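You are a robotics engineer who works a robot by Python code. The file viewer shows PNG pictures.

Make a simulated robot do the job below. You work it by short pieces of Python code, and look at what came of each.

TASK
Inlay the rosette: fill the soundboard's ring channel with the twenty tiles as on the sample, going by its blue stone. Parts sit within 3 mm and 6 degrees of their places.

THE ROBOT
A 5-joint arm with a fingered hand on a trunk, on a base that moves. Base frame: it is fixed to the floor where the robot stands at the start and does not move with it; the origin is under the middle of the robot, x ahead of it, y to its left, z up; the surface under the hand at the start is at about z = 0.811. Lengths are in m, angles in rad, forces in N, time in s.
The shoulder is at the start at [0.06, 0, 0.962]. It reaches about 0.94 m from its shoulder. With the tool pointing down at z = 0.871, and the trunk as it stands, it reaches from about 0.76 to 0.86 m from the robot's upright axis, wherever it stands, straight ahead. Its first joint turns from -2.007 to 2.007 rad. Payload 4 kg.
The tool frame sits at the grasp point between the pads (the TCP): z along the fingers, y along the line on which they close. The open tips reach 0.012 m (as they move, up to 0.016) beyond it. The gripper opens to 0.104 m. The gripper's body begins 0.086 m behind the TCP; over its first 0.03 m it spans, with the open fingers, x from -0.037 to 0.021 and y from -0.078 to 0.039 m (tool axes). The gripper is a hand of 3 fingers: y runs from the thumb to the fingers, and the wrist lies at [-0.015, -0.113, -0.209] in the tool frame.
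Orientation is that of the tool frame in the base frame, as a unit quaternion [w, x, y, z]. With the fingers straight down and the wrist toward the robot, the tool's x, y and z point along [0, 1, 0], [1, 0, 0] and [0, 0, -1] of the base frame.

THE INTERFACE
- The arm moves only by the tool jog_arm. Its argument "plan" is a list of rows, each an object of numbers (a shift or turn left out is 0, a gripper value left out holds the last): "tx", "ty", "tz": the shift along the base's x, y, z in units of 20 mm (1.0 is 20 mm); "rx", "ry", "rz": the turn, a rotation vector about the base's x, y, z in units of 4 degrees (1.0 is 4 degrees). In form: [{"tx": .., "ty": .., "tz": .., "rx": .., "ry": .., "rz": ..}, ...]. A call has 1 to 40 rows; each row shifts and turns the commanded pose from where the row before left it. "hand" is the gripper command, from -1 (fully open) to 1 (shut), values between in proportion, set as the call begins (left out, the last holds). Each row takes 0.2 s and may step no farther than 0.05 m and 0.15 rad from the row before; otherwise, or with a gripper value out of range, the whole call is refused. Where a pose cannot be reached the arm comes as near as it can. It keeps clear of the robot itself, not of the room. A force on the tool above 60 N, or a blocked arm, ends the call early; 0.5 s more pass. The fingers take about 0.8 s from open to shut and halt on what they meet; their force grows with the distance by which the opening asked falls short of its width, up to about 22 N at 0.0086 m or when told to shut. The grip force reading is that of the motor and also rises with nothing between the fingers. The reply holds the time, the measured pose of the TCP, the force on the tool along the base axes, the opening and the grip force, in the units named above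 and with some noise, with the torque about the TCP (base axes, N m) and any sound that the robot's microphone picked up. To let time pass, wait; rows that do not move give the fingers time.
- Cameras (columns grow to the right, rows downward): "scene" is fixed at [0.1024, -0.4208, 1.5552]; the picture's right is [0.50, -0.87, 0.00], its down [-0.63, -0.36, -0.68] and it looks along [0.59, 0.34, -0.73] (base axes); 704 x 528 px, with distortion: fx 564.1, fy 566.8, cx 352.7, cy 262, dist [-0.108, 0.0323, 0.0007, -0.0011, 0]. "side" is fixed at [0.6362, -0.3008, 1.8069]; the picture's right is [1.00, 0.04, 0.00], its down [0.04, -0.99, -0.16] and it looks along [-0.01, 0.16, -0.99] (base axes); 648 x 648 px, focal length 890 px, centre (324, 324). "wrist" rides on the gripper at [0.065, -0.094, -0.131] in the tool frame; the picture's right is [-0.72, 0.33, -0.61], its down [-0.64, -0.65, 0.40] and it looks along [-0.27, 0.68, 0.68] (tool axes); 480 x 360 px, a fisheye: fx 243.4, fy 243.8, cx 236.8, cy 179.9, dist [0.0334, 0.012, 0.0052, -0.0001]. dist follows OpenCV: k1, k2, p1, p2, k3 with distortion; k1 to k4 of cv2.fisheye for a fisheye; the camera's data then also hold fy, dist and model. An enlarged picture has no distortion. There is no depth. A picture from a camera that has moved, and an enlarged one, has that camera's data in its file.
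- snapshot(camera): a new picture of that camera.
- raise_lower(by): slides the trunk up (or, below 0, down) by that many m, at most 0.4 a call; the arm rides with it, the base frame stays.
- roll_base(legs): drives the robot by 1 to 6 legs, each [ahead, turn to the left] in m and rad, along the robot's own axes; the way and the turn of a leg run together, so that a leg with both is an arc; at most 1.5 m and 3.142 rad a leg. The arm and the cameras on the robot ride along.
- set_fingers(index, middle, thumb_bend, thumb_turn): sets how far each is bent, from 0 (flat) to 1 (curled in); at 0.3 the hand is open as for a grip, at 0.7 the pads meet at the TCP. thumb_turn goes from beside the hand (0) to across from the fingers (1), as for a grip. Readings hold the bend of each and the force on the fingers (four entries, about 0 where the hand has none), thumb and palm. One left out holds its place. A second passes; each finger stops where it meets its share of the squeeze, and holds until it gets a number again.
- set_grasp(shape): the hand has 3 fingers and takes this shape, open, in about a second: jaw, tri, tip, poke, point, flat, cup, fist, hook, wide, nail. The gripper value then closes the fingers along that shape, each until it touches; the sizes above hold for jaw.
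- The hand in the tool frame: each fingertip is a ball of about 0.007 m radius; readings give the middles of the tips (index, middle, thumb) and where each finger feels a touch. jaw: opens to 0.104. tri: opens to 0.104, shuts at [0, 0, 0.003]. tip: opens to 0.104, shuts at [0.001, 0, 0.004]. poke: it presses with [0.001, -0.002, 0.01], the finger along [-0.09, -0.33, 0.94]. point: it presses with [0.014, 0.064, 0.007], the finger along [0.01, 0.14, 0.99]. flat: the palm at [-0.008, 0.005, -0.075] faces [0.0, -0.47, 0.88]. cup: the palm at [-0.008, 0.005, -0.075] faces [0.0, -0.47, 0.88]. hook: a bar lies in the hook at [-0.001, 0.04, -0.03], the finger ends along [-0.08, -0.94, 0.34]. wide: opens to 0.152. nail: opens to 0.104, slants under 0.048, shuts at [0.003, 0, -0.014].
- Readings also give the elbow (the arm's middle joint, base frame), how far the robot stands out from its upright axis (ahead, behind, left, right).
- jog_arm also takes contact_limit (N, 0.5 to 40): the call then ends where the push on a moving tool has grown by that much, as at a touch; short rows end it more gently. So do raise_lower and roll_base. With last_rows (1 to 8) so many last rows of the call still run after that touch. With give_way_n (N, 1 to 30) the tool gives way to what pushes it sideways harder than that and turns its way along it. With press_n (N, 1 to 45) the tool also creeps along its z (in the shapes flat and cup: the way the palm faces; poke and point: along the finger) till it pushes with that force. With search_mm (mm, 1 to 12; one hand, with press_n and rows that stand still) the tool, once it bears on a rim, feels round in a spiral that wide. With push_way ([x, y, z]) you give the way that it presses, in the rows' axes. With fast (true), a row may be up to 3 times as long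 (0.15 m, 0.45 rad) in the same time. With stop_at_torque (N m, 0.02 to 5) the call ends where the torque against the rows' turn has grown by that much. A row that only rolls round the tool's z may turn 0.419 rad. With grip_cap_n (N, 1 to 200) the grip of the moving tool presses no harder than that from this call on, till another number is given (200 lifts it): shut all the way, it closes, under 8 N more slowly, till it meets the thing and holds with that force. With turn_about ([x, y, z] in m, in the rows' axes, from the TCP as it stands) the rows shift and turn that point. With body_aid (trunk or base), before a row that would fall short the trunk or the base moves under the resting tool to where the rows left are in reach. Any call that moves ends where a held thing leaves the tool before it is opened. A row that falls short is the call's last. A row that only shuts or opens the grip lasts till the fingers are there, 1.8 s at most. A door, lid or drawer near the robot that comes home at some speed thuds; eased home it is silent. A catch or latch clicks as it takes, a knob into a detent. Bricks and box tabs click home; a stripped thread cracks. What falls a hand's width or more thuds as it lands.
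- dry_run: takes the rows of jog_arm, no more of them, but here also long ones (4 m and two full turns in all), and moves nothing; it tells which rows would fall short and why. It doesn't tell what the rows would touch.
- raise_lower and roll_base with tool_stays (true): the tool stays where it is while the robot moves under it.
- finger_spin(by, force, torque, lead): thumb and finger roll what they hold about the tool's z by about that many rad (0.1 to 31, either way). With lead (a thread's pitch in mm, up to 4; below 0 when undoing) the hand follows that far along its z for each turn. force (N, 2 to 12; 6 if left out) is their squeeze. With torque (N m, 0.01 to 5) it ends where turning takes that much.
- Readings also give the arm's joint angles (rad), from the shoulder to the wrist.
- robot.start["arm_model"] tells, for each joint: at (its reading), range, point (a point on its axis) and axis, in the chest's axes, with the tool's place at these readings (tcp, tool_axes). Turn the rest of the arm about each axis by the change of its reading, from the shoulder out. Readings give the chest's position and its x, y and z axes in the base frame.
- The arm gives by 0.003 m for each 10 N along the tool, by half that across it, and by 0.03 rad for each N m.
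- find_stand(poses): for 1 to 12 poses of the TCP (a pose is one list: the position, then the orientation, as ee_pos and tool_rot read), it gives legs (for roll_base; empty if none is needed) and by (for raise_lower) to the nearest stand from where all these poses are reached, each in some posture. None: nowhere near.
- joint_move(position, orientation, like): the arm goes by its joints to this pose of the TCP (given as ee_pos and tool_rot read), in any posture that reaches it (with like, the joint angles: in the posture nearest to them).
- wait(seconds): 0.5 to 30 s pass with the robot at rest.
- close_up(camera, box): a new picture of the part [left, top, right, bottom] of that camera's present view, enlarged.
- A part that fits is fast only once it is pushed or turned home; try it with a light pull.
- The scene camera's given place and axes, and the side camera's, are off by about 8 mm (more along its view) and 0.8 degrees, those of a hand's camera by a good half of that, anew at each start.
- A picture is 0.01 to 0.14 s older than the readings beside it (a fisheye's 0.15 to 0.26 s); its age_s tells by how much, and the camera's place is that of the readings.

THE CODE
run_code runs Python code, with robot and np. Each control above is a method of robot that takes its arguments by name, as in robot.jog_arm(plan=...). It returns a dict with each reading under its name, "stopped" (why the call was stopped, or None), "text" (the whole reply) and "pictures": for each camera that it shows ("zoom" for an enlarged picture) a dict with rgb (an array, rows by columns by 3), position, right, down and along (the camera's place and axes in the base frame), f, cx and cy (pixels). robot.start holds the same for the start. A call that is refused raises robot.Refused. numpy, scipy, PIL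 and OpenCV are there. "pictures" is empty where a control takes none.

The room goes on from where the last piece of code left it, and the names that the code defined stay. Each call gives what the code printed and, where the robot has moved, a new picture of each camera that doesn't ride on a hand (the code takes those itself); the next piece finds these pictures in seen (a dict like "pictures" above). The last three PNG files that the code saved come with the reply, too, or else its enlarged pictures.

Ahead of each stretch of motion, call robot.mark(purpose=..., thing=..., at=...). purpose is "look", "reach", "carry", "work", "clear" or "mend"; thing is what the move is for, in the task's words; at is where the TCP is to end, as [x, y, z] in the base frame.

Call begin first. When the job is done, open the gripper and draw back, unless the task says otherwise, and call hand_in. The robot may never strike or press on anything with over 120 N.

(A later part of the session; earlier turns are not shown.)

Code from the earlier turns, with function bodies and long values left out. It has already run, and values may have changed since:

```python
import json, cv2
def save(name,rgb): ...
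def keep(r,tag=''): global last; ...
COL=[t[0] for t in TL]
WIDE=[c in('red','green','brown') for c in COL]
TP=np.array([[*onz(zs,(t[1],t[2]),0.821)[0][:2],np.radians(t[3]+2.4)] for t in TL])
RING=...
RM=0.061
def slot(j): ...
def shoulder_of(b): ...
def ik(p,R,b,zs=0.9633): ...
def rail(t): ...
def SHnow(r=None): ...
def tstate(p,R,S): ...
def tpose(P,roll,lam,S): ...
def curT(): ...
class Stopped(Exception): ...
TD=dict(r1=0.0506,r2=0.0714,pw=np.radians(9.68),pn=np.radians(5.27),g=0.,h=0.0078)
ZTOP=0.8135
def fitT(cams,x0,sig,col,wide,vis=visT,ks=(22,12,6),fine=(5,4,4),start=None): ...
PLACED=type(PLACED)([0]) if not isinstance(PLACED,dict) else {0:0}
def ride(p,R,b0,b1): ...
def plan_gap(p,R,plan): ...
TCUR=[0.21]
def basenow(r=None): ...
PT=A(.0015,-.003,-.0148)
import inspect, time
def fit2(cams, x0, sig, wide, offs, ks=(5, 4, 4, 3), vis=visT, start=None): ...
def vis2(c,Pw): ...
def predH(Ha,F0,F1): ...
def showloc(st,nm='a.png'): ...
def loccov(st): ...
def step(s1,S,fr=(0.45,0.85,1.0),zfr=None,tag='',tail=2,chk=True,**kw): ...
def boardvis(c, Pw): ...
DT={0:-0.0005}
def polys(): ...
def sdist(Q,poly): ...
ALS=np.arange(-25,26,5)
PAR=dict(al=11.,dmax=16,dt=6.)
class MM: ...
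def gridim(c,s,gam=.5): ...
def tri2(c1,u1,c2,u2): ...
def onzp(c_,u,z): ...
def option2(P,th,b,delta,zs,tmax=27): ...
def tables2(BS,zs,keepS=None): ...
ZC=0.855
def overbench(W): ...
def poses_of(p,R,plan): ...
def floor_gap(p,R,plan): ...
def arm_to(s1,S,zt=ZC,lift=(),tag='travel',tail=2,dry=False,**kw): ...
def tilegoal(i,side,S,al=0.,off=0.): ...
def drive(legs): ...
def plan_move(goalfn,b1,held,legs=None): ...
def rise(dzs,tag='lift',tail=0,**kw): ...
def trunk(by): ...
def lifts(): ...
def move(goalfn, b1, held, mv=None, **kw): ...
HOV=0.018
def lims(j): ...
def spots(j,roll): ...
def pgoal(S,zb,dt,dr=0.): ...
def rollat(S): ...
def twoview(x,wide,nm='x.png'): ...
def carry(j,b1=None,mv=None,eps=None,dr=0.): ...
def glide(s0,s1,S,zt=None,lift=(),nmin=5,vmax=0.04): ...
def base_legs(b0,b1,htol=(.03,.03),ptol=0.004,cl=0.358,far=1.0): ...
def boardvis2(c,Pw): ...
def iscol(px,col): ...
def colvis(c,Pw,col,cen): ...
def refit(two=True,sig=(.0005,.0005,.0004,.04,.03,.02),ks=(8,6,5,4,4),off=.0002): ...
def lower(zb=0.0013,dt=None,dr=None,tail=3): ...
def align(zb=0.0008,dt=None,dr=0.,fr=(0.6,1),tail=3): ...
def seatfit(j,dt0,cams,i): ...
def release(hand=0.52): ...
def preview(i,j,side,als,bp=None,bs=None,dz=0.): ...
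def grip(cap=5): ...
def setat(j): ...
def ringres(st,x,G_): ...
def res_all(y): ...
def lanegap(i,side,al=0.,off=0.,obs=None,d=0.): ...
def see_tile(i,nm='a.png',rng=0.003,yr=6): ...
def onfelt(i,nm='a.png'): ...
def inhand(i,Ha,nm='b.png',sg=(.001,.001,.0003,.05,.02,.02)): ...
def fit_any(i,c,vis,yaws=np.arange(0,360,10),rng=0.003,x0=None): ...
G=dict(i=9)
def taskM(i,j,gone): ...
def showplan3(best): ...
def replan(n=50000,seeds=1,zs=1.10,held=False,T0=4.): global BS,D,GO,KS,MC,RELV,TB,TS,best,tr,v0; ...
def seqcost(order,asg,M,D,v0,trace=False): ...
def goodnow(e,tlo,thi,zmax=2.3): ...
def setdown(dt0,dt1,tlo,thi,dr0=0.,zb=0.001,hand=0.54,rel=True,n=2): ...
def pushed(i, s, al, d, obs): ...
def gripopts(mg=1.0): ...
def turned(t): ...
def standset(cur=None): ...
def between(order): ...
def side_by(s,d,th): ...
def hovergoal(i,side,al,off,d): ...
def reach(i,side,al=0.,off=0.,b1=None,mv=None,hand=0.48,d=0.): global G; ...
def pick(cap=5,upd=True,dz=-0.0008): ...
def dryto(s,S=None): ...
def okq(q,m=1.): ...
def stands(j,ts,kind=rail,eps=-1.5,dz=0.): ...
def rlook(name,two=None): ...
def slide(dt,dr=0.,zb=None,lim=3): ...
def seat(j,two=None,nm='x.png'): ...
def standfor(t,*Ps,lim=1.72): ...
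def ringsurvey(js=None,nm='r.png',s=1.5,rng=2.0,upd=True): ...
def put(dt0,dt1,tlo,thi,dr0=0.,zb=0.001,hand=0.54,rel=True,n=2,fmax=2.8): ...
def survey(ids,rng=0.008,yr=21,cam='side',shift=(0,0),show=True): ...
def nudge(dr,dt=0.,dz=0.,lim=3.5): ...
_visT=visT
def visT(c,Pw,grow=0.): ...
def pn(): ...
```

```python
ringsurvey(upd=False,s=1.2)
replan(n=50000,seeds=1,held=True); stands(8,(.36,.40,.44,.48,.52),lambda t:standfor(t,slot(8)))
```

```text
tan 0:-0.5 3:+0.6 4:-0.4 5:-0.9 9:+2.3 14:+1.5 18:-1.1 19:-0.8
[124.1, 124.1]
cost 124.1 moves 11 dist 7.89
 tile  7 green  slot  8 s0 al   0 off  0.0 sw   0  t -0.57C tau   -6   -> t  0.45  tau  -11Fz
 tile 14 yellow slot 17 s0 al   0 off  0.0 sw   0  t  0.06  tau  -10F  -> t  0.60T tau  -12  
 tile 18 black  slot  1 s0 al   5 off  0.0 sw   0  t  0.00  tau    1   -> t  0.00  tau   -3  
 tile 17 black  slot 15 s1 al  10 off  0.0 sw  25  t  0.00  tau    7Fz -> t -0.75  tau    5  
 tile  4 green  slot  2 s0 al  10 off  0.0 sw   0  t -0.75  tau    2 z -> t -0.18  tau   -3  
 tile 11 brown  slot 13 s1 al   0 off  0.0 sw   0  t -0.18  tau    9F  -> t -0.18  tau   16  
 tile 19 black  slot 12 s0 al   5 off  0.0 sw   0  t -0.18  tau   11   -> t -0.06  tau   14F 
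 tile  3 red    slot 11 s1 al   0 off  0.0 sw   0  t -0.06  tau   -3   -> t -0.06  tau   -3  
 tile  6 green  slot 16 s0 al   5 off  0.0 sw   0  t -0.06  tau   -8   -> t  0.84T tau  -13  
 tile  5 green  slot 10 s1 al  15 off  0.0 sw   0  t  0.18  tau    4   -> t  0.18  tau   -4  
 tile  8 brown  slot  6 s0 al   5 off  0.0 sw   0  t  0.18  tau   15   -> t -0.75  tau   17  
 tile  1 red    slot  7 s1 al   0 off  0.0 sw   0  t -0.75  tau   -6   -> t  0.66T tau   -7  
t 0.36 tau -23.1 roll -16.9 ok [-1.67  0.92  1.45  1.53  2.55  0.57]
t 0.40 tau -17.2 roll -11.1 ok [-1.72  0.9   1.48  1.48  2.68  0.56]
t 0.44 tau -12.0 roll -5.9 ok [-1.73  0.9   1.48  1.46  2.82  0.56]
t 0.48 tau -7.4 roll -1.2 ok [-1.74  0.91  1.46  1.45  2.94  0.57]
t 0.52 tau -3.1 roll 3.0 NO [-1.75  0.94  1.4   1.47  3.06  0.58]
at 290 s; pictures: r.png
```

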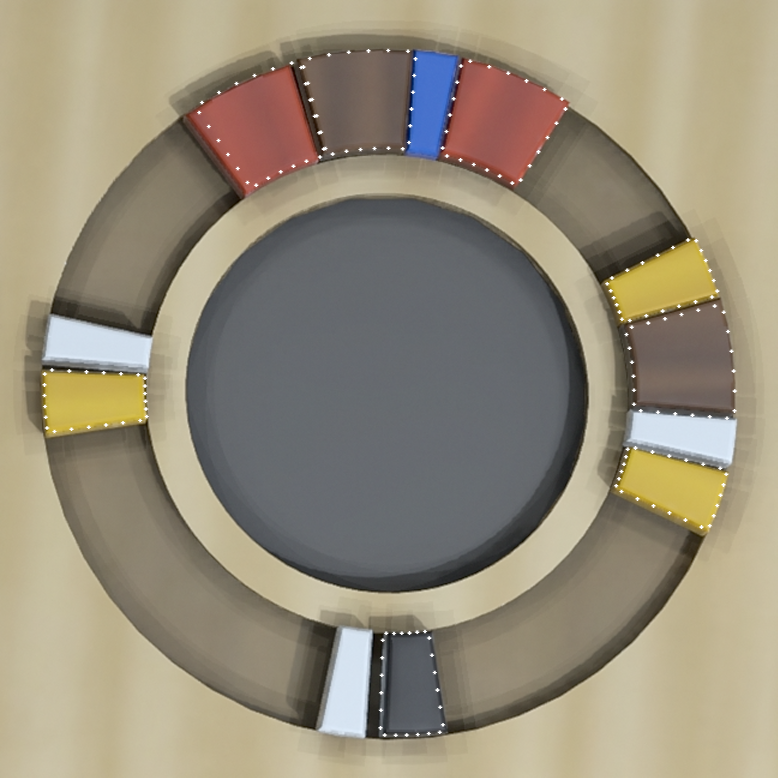

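```python
b1=standfor(.462,slot(8),lim=1.70); G['j']=8; G['eps']=np.radians(-1.5); print(b1)
lg=base_legs(basenow(),b1,far=0.42); mv=plan_move(lambda S:pgoal(S,0.009,.004),None,True,legs=lg); print(mv[1],tstate(*curT(),SHnow()))
S1=shoulder_of(b1); S1[2]=SHnow()[2]; sT=pgoal(S1,.009,.004); pc,Rc=ride(*tpose(*mv[1],SHnow()),basenow(),b1)
for zt in (.855,.865,.875):
    pl,_=glide(tstate(pc,Rc,S1),sT,S1,zt=zt); print(zt,len(pl),round(floor_gap(pc,Rc,pl),4),round(plan_gap(pc,Rc,pl),3))
print(np.array([np.r_[ik(p_,R_,b1,S1[2])[:6],np.degrees(np.arccos(-R_[2,2]))] for p_,R_ in poses_of(pc,Rc,pl)[::3]]).round(2))
```

```text
[ 0.794  -0.665   0.1116]
legs [[0.01, -0.163], [0.445, 1.244], [0.56, 0.455]] end [ 0.79  -0.669  0.082] arm before 0.08 after 0.00 gap 0.072 over bench 0.008 from [ 0.45 -0.17] to [ 0.75 -0.23] ik [-1.72  0.91  1.44  1.5   2.76  0.57 -0.  ]
(array([ 0.4571, -0.1758,  0.855 ]), np.float64(-2.761843059121602), -0.7091159553063404) (array([ 0.5361, -0.1687,  0.8352]), np.float64(0.20539609741897266), 0.6778135936548122)
0.855 3 9 0.068
0.865 3 9 0.068
0.875 3 9 0.068
[[-1.71  0.88  1.45  1.52  2.77  0.57 13.88]]
at 290 s; pictures: none, as the robot has not moved
```

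```python
pl=arm_to(mv[1],SHnow(),lift=lifts(),dry=True,tag='dry'); p_,R_=curT()
print(np.array([np.r_[ik(a,B,basenow(),SHnow()[2])[:6],np.degrees(np.arccos(-B[2,2])),(a+B@PT)[2]] for a,B in poses_of(p_,R_,pl)[::3]]).round(2))
if len(pl)<=38: carry(8,b1,mv); TCUR[0]=.462
```

```text
dry rows 33 gap 0.165 floor 0.014
[[-1.66  0.58  2.08 -0.19 -0.2   0.42  7.17  0.84]
 [-1.66  0.54  2.06 -0.09 -0.1   0.42  3.48  0.86]
 [-1.64  0.55  2.02  0.05  0.13  0.43  8.07  0.86]
 [-1.63  0.56  1.96  0.26  0.47  0.45 20.34  0.86]
 [-1.62  0.58  1.9   0.47  0.84  0.47 30.72  0.86]
 [-1.62  0.61  1.83  0.68  1.22  0.48 36.74  0.86]
 [-1.64  0.65  1.76  0.89  1.59  0.5  37.8   0.85]
 [-1.66  0.7   1.68  1.1   1.97  0.52 33.88  0.85]
 [-1.68  0.76  1.58  1.3   2.33  0.54 25.95  0.85]
 [-1.7   0.83  1.5   1.44  2.59  0.56 18.59  0.85]
 [-1.71  0.86  1.45  1.52  2.73  0.57 14.71  0.85]]
   swing rows 33 gap 0.165 floor 0.014
swing t 297.1 rows 33 F [0.9, 1.1, 0.1] ff [3.7, 0.1, 3.7] w 0.0177  
drive 7.2 s [ 0.8018 -0.6652  0.0861] off [11.9  3.8  0.3] ff [3.1, 3.1] 
   travel rows 3 gap 0.065 floor 9.000
travel t 305.4 rows 5 F [-0.5, 0.8, 0.1] ff [3.0, 0.0, 3.0] w 0.0178  
   mot 3.0 I [2.4, 14.3, -14.2] T [1.9, -17.5, -14.4] touch [[2.7, 10.8, -13.6], None, [1.3, -11.1, -13.8]]
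   hover8 fit (130, 0.24) dx [-1.4  1.1  1.   2.4 -1.8  1.7] reading-located [-0.4  3.  -0.7]
   held ([0.12, -2.15, -16.31], [0.7, 4.3, 4.9]) {'inl': 80, 'n': [44, 42], 'off': [[-0.13, -0.03]], 'bias': [-0.6, 0.1], 'sd': [0.06, 0.15, 0.12, 0.29, 0.6, 0.4]}
    {'rad': 4.04, 'tan': 3.92, 'yaw': 1.8, 'roll': -7.6, 'pitch': -1.9, 'z': [9.0, 8.8, 11.1, 12.2]}
   spots [   3.68   -0.63 9000.  ] ik [-1.77  0.91  1.47  1.44  2.96  0.57 -0.  ]
at 305 s; pictures: scene, side, x.png
```

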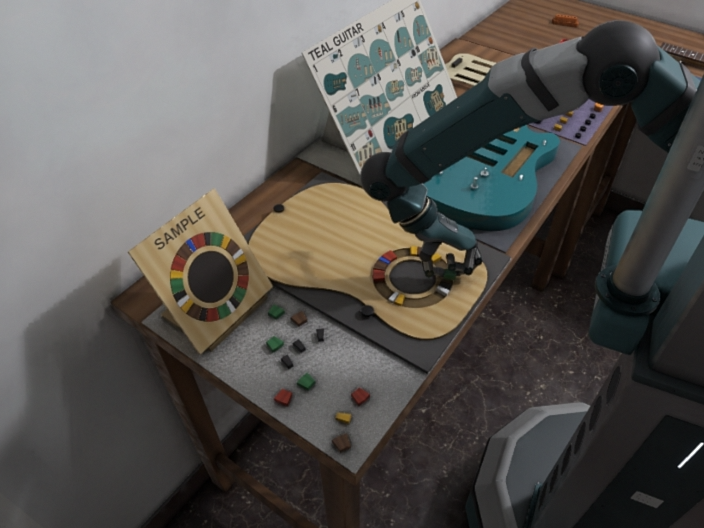

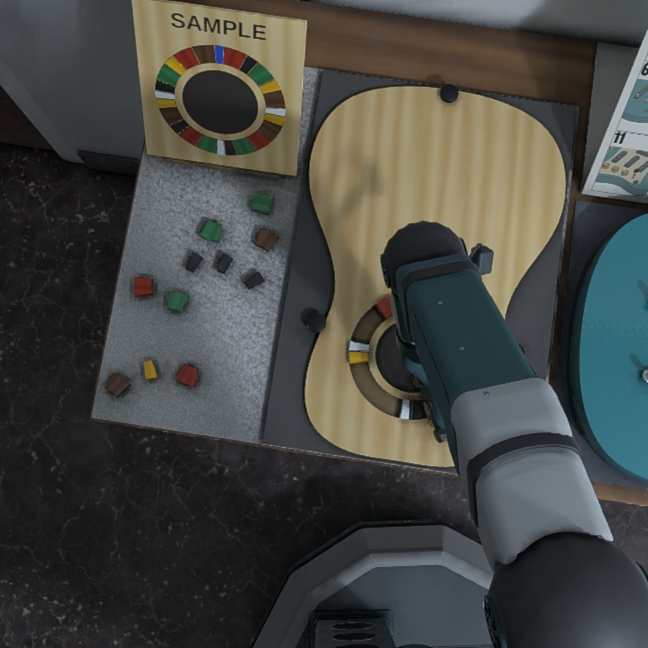

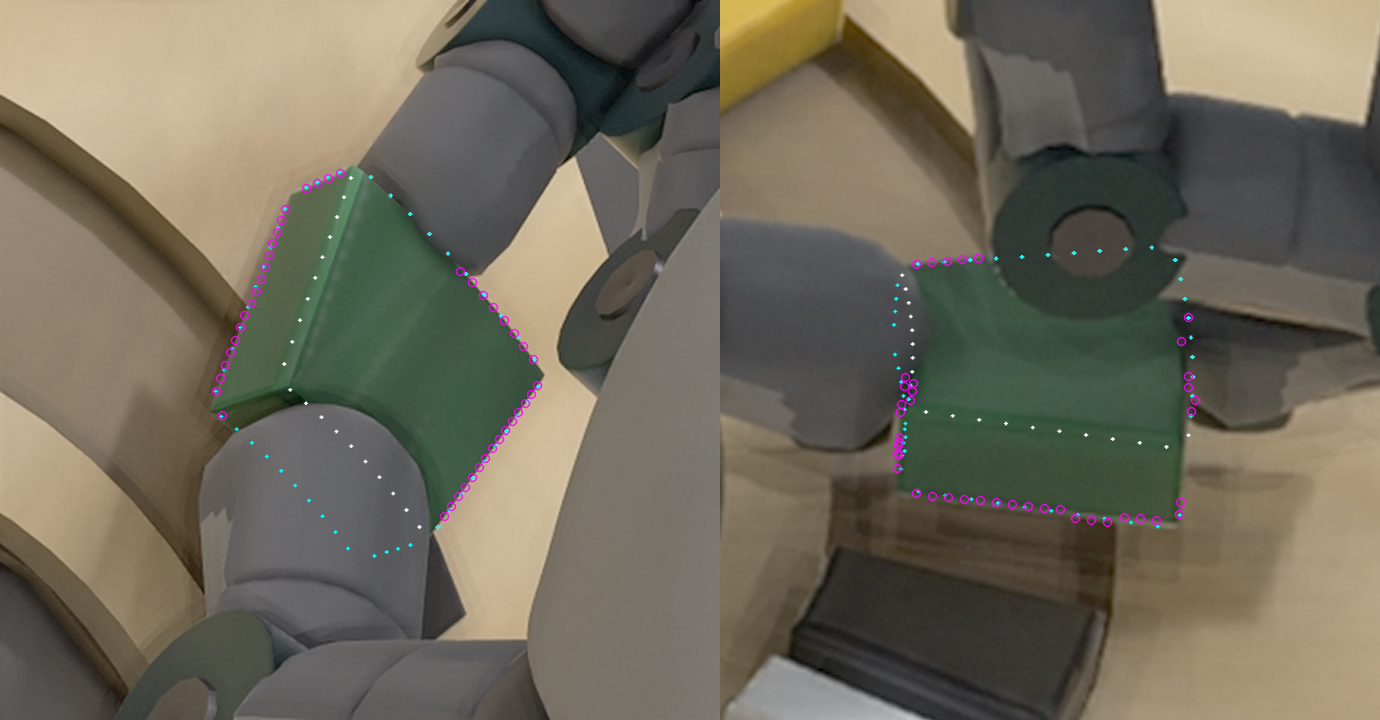

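```python
exec(inspect.getsource(drive).replace("setCUR(p-OFF,R)","setCUR(p-A(.0013,.0008,-.001)-R@A(-.00055,-.0022,0),R)"))
G['two']=True; S=SHnow()
for dt in (.004,0,-.0004): print(ik(*tpose(*pgoal(S,.001,dt),S),basenow(),S[2]).round(3),last['joint angles'],ik(*curT(),basenow(),S[2]).round(3)[4])
e=lower(zb=0.0012,dt=0.004)
```

```text
[-1.748  0.914  1.456  1.462  2.86   0.568 -0.004] [-1.744, 0.901, 0.0, 1.459, 0.0, 1.485, 2.81] 2.814
[-1.765  0.908  1.467  1.445  2.965  0.566 -0.004] [-1.744, 0.901, 0.0, 1.459, 0.0, 1.485, 2.81] 2.814
[-1.767  0.908  1.468  1.444  2.975  0.565 -0.004] [-1.744, 0.901, 0.0, 1.459, 0.0, 1.485, 2.81] 2.814
   step [-1.57  3.61 -7.89] [-2.61  0.71]
lower t 306.8 rows 6 F [-0.1, -0.5, -0.2] ff [2.7, 0.1, 2.7] w 0.0171  
   mot 3.1 I [2.8, 15.5, -13.6] T [1.9, -17.5, -14.4] touch [[3.3, 10.2, -14.0], None, [1.3, -10.3, -13.1]]
   low8 fit (117, 0.25) dx [-2.8  1.6  2.   0.7 -0.2  0.7] reading-located [ 0.1  1.8 -0.8]
   held ([0.1, -2.62, -16.23], [0.1, 5.0, 4.0]) {'inl': 70, 'n': [44, 33], 'off': [[-0.06, 0.01]], 'bias': [-0.5, -0.3], 'sd': [0.07, 0.15, 0.12, 0.34, 0.67, 0.49]}
    {'rad': -0.85, 'tan': 3.89, 'yaw': 1.1, 'roll': -5.0, 'pitch': -1.7, 'z': [1.9, 1.6, 3.1, 4.0]}
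at 307 s; pictures: scene, side, x.png
```

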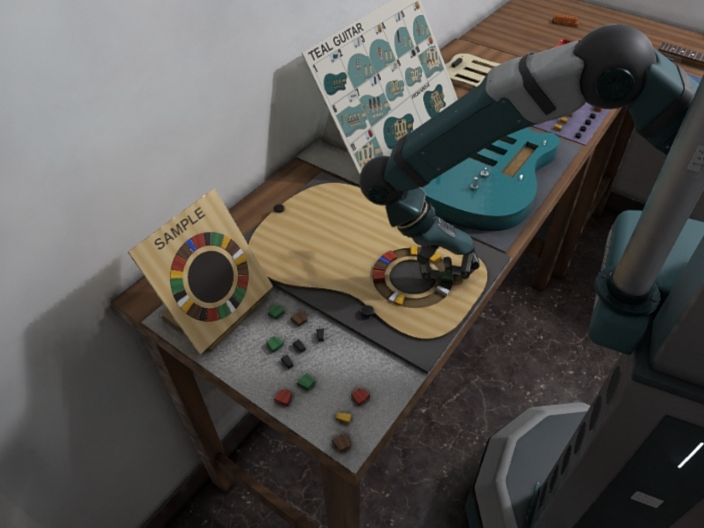

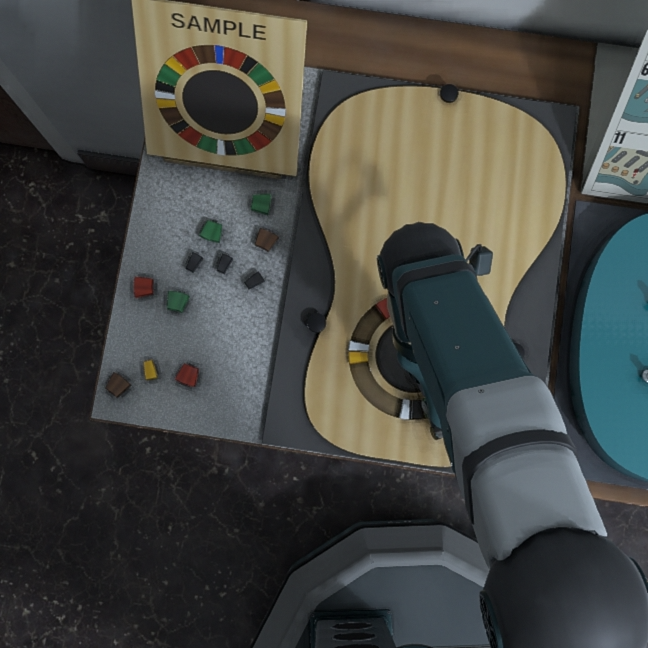

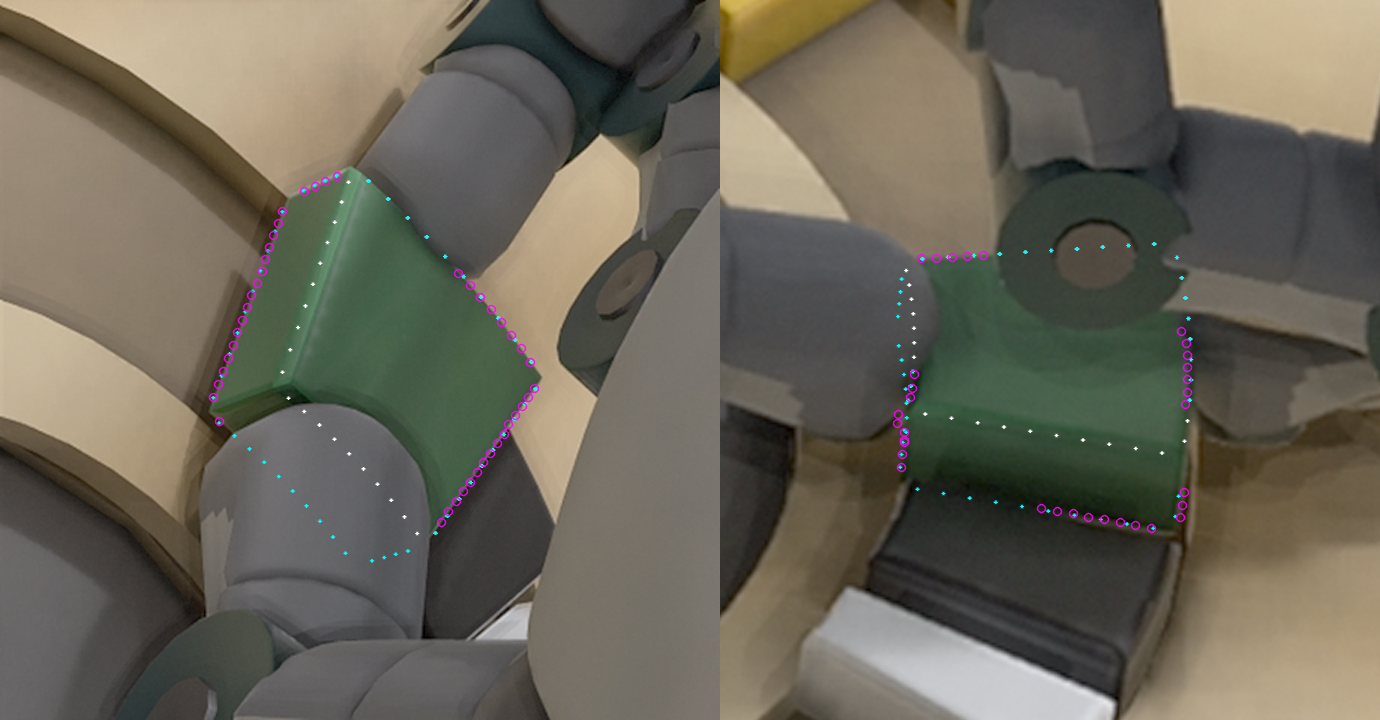

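```python
def finish(dt1,tlo,thi,hand=0.54,rel=True,n=2,fmax=3.3,dr=0.):
    e=G['e']
    for k in range(n+1):
        f=last.get('mean force') or last['wrist_force']
        if fit2.info['inl']<0.6*sum(fit2.info['n']) or fit2.info['inl']<18 or np.linalg.norm(f)>fmax: raise Stopped('look first: force %s'%f)
        if goodnow(dict(e,rad=e['rad']-dr),tlo,thi): break
        if k==n: raise Stopped('not aligned')
        zb=max(.0008,min(.001,min(e['z'])/1000))+(.0004 if f[2]>1.5 else 0)
        e=slide(dt1/1000,dr/1000,zb=zb) if abs(e['tan']-dt1)>1.2 else align(zb=zb,dt=(dt1 if not tlo<=e['tan']<=thi else e['tan'])/1000,dr=dr/1000)
    im=cv2.imread('x.png')[...,::-1]; save('w.png',cv2.resize(im,None,fx=.6,fy=.6,interpolation=cv2.INTER_AREA))
    if rel: release(hand)
def put(dt0,dt1,tlo,thi,dr0=0.,zb=0.0012,**kw): lower(zb=zb,dt=dt0/1000,dr=dr0/1000); finish(dt1,tlo,thi,**kw)
finish(-0.5,-1.2,0.4)
```

```text
slide t 308.2 rows 6 F [-0.4, -0.3, 0.4] ff [3.9, 0.0, 3.0] w 0.0171  
   mot 2.4 I [4.0, 14.5, -14.5] T [3.0, -16.9, -14.4] touch [[3.7, 10.1, -12.1], None, [1.8, -10.6, -12.9]]
   mean force [0.44, 0.3, 0.8]
   sl8 fit (115, 0.23) dx [-1.6  0.7  3.3  2.5 -0.8  1.1] reading-located [ 0.6  3.6 -1.2]
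   held ([0.15, -2.36, -16.18], [0.4, 4.9, 4.1]) {'inl': 58, 'n': [44, 18], 'off': [[0.21, -0.12]], 'bias': [-0.0, -0.2], 'sd': [0.08, 0.17, 0.14, 0.37, 0.79, 0.58]}
    {'rad': 0.62, 'tan': -1.18, 'yaw': 0.8, 'roll': -0.2, 'pitch': -1.2, 'z': [0.9, 0.4, 0.5, 0.9]}
   step [-0.23  0.56  0.39] [-0.92 -0.04]
align t 309.3 rows 5 F [0.5, -0.1, 0.9] ff [3.6, 0.0, 2.9] w 0.0171  
   mot 2.6 I [4.0, 14.5, -14.5] T [3.0, -16.9, -14.4] touch [[4.4, 10.9, -12.3], None, [1.7, -10.9, -13.1]]
   mean force [0.44, -0.15, 0.68]
   al8 fit (112, 0.25) dx [-1.9  0.4  3.4  3.4 -0.2  1.4] reading-located [ 0.5  1.6 -0.3]
   held ([0.08, -2.22, -16.04], [0.8, 4.7, 4.3]) {'inl': 58, 'n': [44, 16], 'off': [[0.12, -0.04]], 'bias': [-0.0, -0.1], 'sd': [0.08, 0.18, 0.15, 0.36, 0.79, 0.58]}
    {'rad': -0.66, 'tan': -0.86, 'yaw': -0.3, 'roll': -0.0, 'pitch': -0.8, 'z': [0.8, 0.5, 0.5, 0.8]}
Traceback (most recent call last):
  File "code248", line 14, in <module>
    finish(-0.5,-1.2,0.4)
    ~~~~~~^^^^^^^^^^^^^^^
  File "code248", line 8, in finish
    if k==n: raise Stopped('not aligned')
             ^^^^^^^^^^^^^^^^^^^^^^^^^^^^
Stopped: not aligned
at 309 s; pictures: scene, side, x.png
```

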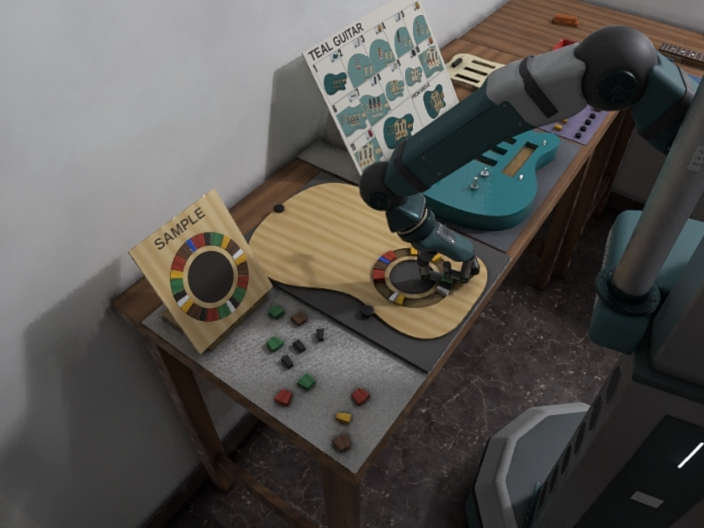

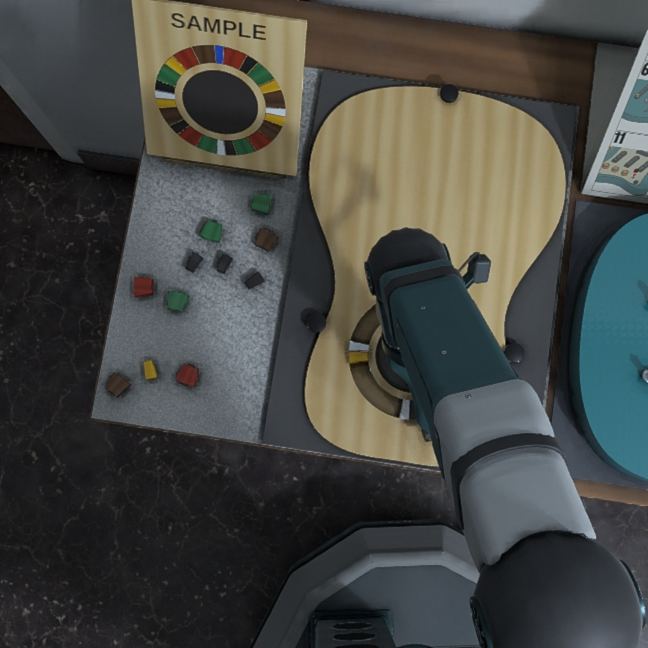

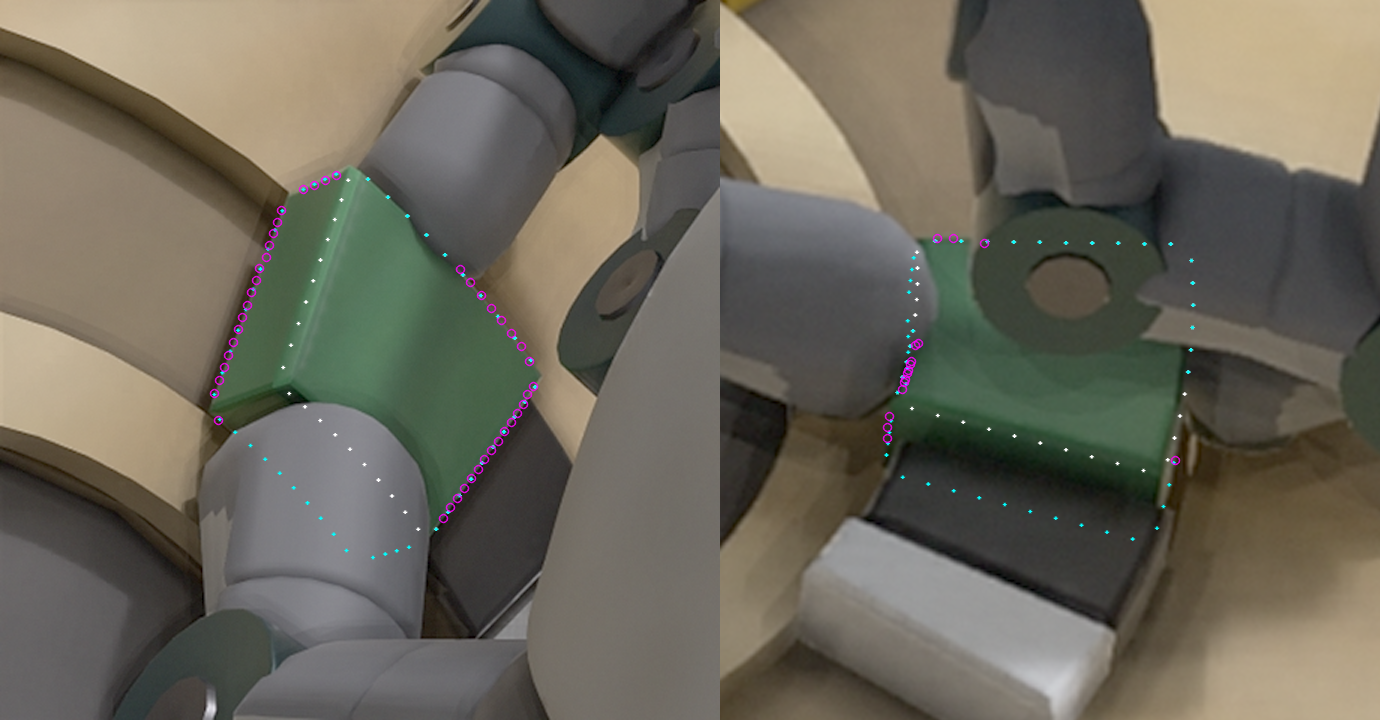

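```python
def trim(tlo,thi,dt1,dr=0.):
    e=G['e']; err=dr-e['rad']; cmd=np.sign(err)*max(0,abs(err)-0.38); f=last.get('mean force') or last['wrist_force']
    return align(zb=(min(e['z'])+(0.3 if f[2]>1.5 else -0.5 if min(e['z'])>1.5 else 0))/1000,dt=(e['tan'] if tlo<=e['tan']<=thi else dt1)/1000,dr=(e['rad']+cmd)/1000,fr=(.5,1))
def finish(dt1,tlo,thi,hand=0.54,rel=True,n=2,fmax=3.3,dr=0.):
    e=G['e']
    for k in range(n+1):
        f=last.get('mean force') or last['wrist_force']
        if fit2.info['inl']<0.6*sum(fit2.info['n']) or fit2.info['inl']<18 or np.linalg.norm(f)>fmax: raise Stopped('look first: force %s'%f)
        if goodnow(dict(e,rad=e['rad']-dr),tlo,thi): break
        if k==n: raise Stopped('not aligned')
        zb=max(.0008,min(.001,min(e['z'])/1000))+(.0004 if f[2]>1.5 else 0); err=dr-e['rad']
        e=slide(dt1/1000,(e['rad']+np.sign(err)*max(0,abs(err)-0.25))/1000,zb=zb) if abs(e['tan']-dt1)>1.2 else trim(tlo,thi,dt1,dr)
    im=cv2.imread('x.png')[...,::-1]; save('w.png',cv2.resize(im,None,fx=.6,fy=.6,interpolation=cv2.INTER_AREA))
    if rel: release(hand)
finish(-0.6,-1.3,0.4,n=1)
```

```text
step [ 0.12 -0.23  0.09] [ 0.62 -0.17]
align t 310.4 rows 5 F [-0.3, -0.5, 0.4] ff [2.9, 0.1, 2.9] w 0.017  
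   mot 2.5 I [4.0, 14.5, -14.5] T [3.0, -16.9, -14.4] touch [[2.9, 9.4, -14.0], None, [0.7, -11.1, -12.7]]
   mean force [-0.08, 0.08, 0.11]
   al8 fit (113, 0.27) dx [-0.6  1.9  2.6  2.5  0.2  1.2] reading-located [ 0.   1.9 -0.4]
   held ([0.09, -2.42, -16.14], [0.4, 4.8, 4.3]) {'inl': 57, 'n': [44, 17], 'off': [[0.12, -0.16]], 'bias': [-0.2, -0.9], 'sd': [0.08, 0.16, 0.14, 0.35, 0.78, 0.54]}
    {'rad': -0.29, 'tan': -0.7, 'yaw': 0.0, 'roll': -0.2, 'pitch': -1.6, 'z': [1.7, 1.1, 1.2, 1.8]}
open t 311.8 rows 3 F [0.6, -0.2, -0.3] ff [0.1, 0.1, 0.0] w 0.0238  
   mot 0.0 I [2.8, 19.5, -13.7] T [2.0, -20.3, -14.5] touch -
   open8 fit (113, 0.23) dx [-2.1  0.6  4.3  2.8 -0.1  1.4] reading-located [-0.1  2.2 -0.4]
   seated? {'rad': 0.11, 'tan': -0.55, 'yaw': 1.3, 'roll': -0.6, 'pitch': -1.1, 'z': [-2.7, -3.1, -2.9, -2.5]} {'inl': 56, 'n': [38, 24], 'off': [[-0.08, 0.04]], 'bias': [0.3, 0.5], 'sd': [0.12, 0.2, 0.16, 0.61, 0.8, 0.96]}
at 312 s; pictures: scene, side, w.png, x.png
```

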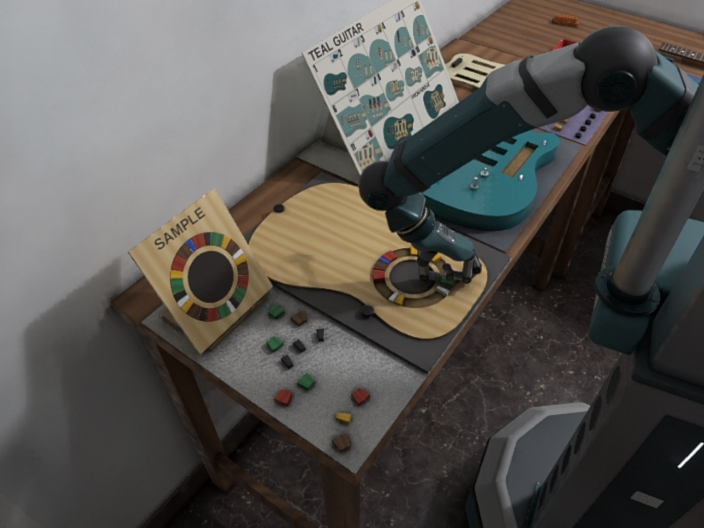

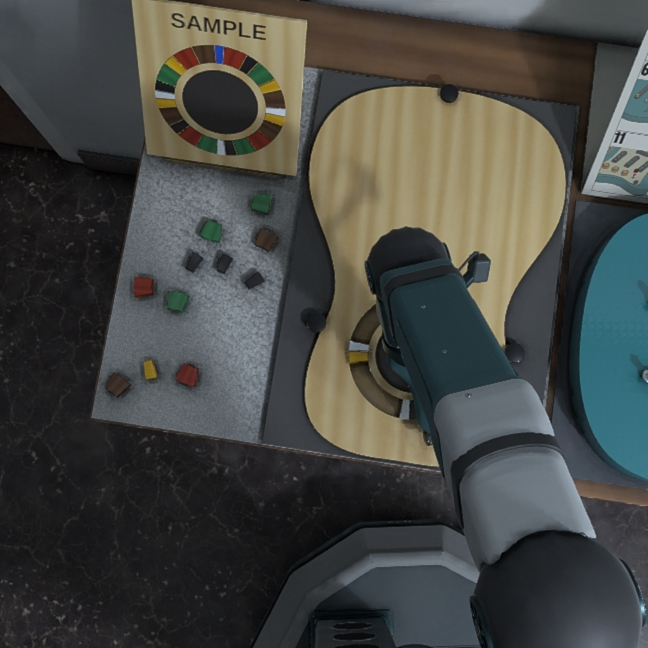

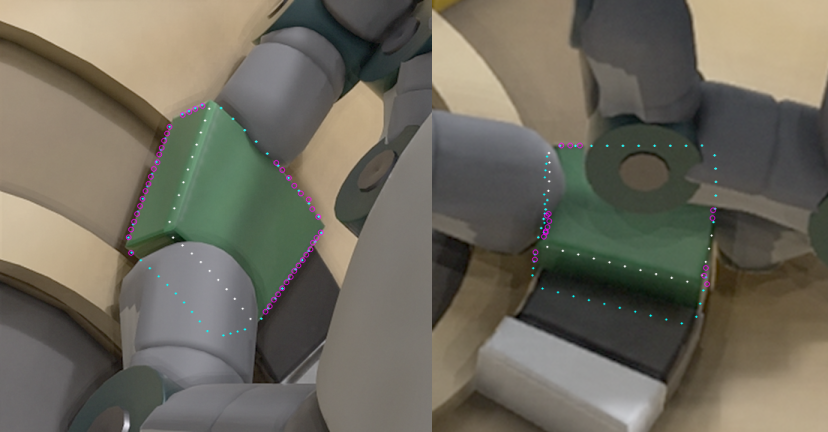

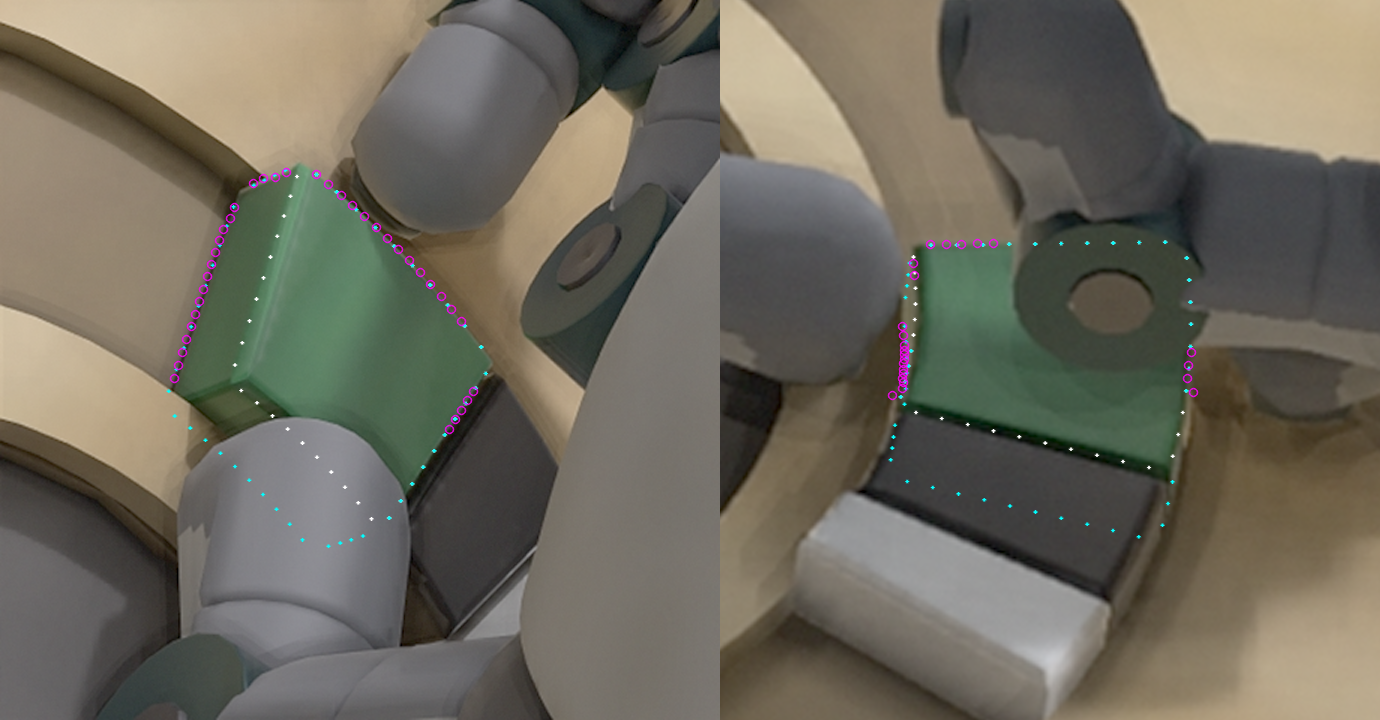

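```python
DT[9]=-0.0003
import inspect, types
names=[n for n,v in globals().items() if isinstance(v,types.FunctionType)]
print(names)
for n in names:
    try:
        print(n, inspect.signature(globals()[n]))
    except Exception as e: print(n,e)
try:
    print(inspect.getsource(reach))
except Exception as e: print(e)
print(PLACED,DT)
print({k:np.round(v,4) for k,v in TP.items()} if isinstance(TP,dict) else np.round(TP,4))
print({k:(v if np.size(v)<8 else '...') for k,v in G.items()})
```

```text
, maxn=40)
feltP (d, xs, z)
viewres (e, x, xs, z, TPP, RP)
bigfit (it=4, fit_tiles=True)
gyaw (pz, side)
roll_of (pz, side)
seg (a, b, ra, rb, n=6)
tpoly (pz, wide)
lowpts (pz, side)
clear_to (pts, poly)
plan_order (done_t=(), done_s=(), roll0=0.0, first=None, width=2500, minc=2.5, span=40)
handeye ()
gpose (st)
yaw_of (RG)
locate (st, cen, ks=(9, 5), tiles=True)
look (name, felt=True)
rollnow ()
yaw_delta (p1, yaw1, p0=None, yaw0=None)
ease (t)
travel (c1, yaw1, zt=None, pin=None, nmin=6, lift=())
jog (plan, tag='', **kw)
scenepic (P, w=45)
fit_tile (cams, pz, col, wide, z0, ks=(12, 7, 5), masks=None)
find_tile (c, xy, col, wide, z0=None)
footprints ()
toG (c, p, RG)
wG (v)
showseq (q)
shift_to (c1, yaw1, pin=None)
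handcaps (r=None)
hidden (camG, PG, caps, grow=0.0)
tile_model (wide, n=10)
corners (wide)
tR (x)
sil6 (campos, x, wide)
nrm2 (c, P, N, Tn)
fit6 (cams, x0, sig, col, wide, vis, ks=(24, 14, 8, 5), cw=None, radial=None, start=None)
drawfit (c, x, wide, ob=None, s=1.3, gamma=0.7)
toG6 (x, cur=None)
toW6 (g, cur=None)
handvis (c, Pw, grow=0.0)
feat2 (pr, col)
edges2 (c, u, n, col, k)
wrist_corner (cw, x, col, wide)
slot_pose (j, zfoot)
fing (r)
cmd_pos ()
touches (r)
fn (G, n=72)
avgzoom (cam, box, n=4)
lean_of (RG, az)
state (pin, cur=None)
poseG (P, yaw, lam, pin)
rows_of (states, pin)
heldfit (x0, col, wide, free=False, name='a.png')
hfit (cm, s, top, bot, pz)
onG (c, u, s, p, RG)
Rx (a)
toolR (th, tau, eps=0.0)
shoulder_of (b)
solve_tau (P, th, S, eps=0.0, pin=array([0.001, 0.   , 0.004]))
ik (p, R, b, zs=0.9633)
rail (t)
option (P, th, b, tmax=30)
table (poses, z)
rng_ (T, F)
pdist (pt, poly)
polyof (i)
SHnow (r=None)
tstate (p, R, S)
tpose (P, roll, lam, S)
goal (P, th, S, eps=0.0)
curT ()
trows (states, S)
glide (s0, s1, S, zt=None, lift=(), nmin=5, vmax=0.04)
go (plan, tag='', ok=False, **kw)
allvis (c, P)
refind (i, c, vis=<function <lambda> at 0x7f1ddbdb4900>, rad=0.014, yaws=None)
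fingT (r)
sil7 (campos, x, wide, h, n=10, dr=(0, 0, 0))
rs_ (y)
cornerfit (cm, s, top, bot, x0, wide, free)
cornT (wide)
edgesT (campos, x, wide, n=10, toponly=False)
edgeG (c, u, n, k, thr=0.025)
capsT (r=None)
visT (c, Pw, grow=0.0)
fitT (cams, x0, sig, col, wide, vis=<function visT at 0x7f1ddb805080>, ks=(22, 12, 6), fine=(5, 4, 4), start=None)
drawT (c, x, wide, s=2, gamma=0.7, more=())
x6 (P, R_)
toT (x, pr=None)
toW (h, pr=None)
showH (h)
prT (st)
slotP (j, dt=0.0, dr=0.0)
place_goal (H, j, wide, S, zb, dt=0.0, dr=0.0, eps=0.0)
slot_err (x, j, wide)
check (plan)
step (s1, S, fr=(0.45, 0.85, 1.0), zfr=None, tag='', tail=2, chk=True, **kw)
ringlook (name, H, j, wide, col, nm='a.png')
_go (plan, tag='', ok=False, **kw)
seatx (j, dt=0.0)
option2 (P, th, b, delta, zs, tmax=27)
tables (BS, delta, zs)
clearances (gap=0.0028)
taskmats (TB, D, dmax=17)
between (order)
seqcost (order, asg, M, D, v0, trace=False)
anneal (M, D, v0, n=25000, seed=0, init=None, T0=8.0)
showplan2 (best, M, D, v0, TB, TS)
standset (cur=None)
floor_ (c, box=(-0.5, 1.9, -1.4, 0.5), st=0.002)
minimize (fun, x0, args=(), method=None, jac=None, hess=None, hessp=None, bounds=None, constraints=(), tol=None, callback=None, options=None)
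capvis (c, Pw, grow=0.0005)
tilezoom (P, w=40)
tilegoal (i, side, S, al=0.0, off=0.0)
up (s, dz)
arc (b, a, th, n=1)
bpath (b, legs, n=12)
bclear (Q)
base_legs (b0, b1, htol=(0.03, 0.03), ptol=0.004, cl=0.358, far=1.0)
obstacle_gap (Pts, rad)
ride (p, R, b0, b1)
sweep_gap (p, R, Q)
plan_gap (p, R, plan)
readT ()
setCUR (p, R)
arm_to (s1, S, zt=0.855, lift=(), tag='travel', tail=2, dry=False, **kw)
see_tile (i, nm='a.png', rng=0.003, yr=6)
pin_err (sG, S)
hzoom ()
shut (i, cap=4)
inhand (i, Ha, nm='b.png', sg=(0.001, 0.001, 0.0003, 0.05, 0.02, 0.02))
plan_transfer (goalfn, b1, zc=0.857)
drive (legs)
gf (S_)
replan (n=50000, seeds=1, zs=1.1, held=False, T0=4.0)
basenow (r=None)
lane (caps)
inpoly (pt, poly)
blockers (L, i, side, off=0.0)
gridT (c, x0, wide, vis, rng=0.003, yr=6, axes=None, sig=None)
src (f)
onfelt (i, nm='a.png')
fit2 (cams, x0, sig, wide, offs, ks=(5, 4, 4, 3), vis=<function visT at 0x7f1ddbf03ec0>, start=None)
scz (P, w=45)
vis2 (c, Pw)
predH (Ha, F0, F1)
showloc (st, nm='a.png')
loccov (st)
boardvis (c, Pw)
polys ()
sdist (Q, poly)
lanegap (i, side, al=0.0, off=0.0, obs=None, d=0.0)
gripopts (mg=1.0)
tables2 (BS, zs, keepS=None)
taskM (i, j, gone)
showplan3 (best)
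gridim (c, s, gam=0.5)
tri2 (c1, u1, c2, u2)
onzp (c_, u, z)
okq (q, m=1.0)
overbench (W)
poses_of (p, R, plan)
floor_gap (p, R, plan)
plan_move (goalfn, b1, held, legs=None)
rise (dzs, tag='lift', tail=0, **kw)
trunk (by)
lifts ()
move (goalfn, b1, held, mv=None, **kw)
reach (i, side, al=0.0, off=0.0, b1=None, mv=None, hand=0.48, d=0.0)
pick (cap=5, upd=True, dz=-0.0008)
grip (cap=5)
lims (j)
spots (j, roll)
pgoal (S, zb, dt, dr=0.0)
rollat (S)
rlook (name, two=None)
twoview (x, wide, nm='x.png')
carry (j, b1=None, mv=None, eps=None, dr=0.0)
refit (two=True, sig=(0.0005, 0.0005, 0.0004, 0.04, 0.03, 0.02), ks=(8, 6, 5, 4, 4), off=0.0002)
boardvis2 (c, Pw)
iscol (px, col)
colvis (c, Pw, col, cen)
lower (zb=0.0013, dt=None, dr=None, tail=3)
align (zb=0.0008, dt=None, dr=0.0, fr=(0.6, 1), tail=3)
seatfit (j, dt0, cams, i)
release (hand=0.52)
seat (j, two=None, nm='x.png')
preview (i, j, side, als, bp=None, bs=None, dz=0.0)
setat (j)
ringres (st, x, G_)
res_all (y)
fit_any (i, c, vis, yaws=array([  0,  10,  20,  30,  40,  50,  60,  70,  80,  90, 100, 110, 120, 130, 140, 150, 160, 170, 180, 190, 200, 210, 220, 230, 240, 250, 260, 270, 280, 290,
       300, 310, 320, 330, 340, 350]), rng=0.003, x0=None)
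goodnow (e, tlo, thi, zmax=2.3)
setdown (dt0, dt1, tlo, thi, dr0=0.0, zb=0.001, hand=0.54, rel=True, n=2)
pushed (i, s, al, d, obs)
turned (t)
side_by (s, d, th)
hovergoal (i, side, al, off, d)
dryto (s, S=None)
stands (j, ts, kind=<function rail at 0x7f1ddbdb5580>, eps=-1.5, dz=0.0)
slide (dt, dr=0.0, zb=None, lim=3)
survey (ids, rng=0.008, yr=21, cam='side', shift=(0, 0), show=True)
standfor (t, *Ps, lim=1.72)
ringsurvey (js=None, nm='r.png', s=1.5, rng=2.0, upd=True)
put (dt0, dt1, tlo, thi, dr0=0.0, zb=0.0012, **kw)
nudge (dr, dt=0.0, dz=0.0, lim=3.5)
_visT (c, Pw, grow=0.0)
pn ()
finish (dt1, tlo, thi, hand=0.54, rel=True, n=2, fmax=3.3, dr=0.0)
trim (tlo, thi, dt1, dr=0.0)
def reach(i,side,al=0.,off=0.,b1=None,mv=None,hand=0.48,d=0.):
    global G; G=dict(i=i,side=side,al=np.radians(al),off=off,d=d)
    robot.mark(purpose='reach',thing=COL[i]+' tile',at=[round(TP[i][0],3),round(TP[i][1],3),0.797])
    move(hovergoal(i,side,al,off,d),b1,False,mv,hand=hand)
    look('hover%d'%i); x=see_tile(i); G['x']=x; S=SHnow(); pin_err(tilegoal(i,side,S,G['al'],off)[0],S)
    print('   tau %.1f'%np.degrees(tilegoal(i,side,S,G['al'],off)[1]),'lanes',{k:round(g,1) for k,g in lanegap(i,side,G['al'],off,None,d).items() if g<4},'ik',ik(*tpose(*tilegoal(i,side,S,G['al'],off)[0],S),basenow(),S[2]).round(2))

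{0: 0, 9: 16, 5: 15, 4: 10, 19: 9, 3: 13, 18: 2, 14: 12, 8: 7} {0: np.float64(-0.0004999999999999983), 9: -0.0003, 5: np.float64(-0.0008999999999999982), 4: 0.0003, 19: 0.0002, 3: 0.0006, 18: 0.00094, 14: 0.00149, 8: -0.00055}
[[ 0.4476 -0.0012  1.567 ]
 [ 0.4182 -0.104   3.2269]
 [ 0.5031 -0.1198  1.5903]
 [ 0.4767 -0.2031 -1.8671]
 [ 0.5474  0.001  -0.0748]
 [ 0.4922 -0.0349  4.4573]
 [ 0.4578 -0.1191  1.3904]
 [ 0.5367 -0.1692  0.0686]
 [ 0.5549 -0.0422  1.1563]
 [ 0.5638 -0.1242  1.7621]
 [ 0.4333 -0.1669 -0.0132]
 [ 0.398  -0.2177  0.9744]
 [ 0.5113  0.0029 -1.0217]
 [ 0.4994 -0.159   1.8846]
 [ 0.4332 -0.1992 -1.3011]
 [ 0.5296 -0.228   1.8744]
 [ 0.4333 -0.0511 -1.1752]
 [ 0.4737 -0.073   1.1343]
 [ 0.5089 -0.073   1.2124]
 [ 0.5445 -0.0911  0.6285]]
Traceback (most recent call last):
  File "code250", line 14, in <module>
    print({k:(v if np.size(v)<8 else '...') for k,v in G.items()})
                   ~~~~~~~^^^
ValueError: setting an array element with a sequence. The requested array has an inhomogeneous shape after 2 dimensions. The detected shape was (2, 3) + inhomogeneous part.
at 312 s; pictures: none, as the robot has not moved
```

```python
print(PAR, TD, RING, RM, ZTOP, HOV, ZC, ALS)
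print(COL, WIDE)
replan(n=60000,seeds=2)
ringsurvey(upd=False)
```

```text
{'al': 10.0, 'dmax': 16, 'dt': 6.0, 'tp': 12.0, 'ts': 16.0, 'tpmax': 20, 'sw': 2.0} {'r1': 0.0506, 'r2': 0.0714, 'pw': np.float64(0.1689478715930511), 'pn': np.float64(0.09197885158010116), 'g': 0.0, 'h': 0.0078} {'x': np.float64(0.72807391677645), 'y': np.float64(-0.1697852847603387), 'z': np.float64(0.8179295428398662), 'ro': np.float64(0.07195530372802746), 'ri': np.float64(0.05000912149878907), 'rh': np.float64(0.04193044335923249), 'a': np.float64(1.465256258290839), 'hs': np.float64(0.00510021463359817), 'ps': np.float64(0.06603028307563445)} 0.061 0.8135 0.018 0.855 [-25 -20 -15 -10  -5   0   5  10  15  20  25]
['red', 'red', 'red', 'red', 'green', 'green', 'green', 'green', 'brown', 'brown', 'brown', 'brown', 'yellow', 'yellow', 'yellow', 'yellow', 'black', 'black', 'black', 'black'] [True, True, True, True, True, True, True, True, True, True, True, True, False, False, False, False, False, False, False, False]
[108.7, 108.7, 108.7]
cost 108.7 moves 9 dist 6.48
 tile 14 yellow slot 17 s0 al   0 off  0.0 sw   0  t  0.06  tau  -10F  -> t  0.60T tau  -12  
 tile 18 black  slot  1 s0 al   5 off  0.0 sw   0  t  0.00  tau    1   -> t  0.00  tau   -3  
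 tile 17 black  slot 15 s1 al  10 off  0.0 sw  25  t  0.00  tau    7Fz -> t -0.75  tau    5  
 tile  4 green  slot  2 s0 al  10 off  0.0 sw   0  t -0.75  tau    2 z -> t -0.18  tau   -3  
 tile 11 brown  slot 13 s1 al   0 off  0.0 sw   0  t -0.18  tau    9F  -> t -0.18  tau   16  
 tile 19 black  slot 12 s0 al   5 off  0.0 sw   0  t -0.18  tau   11   -> t -0.06  tau   14F 
 tile  3 red    slot 11 s1 al   0 off  0.0 sw   0  t -0.06  tau   -3   -> t -0.06  tau   -3  
 tile  6 green  slot 16 s0 al   5 off  0.0 sw   0  t -0.06  tau   -8   -> t  0.84T tau  -13  
 tile  5 green  slot 10 s1 al  15 off  0.0 sw   0  t  0.18  tau    4   -> t  0.18  tau   -4  
 tile  8 brown  slot  6 s0 al   5 off  0.0 sw   0  t  0.18  tau   15   -> t -0.75  tau   17  
 tile  1 red    slot  7 s1 al   0 off  0.0 sw   0  t -0.75  tau   -6   -> t  0.66T tau   -7  
tan 0:-2.5 3:+0.3 4:-1.1 5:-1.8 8:-2.2 9:-0.7 14:+1.5 18:+0.1 19:+0.6
at 312 s; pictures: r.png
```

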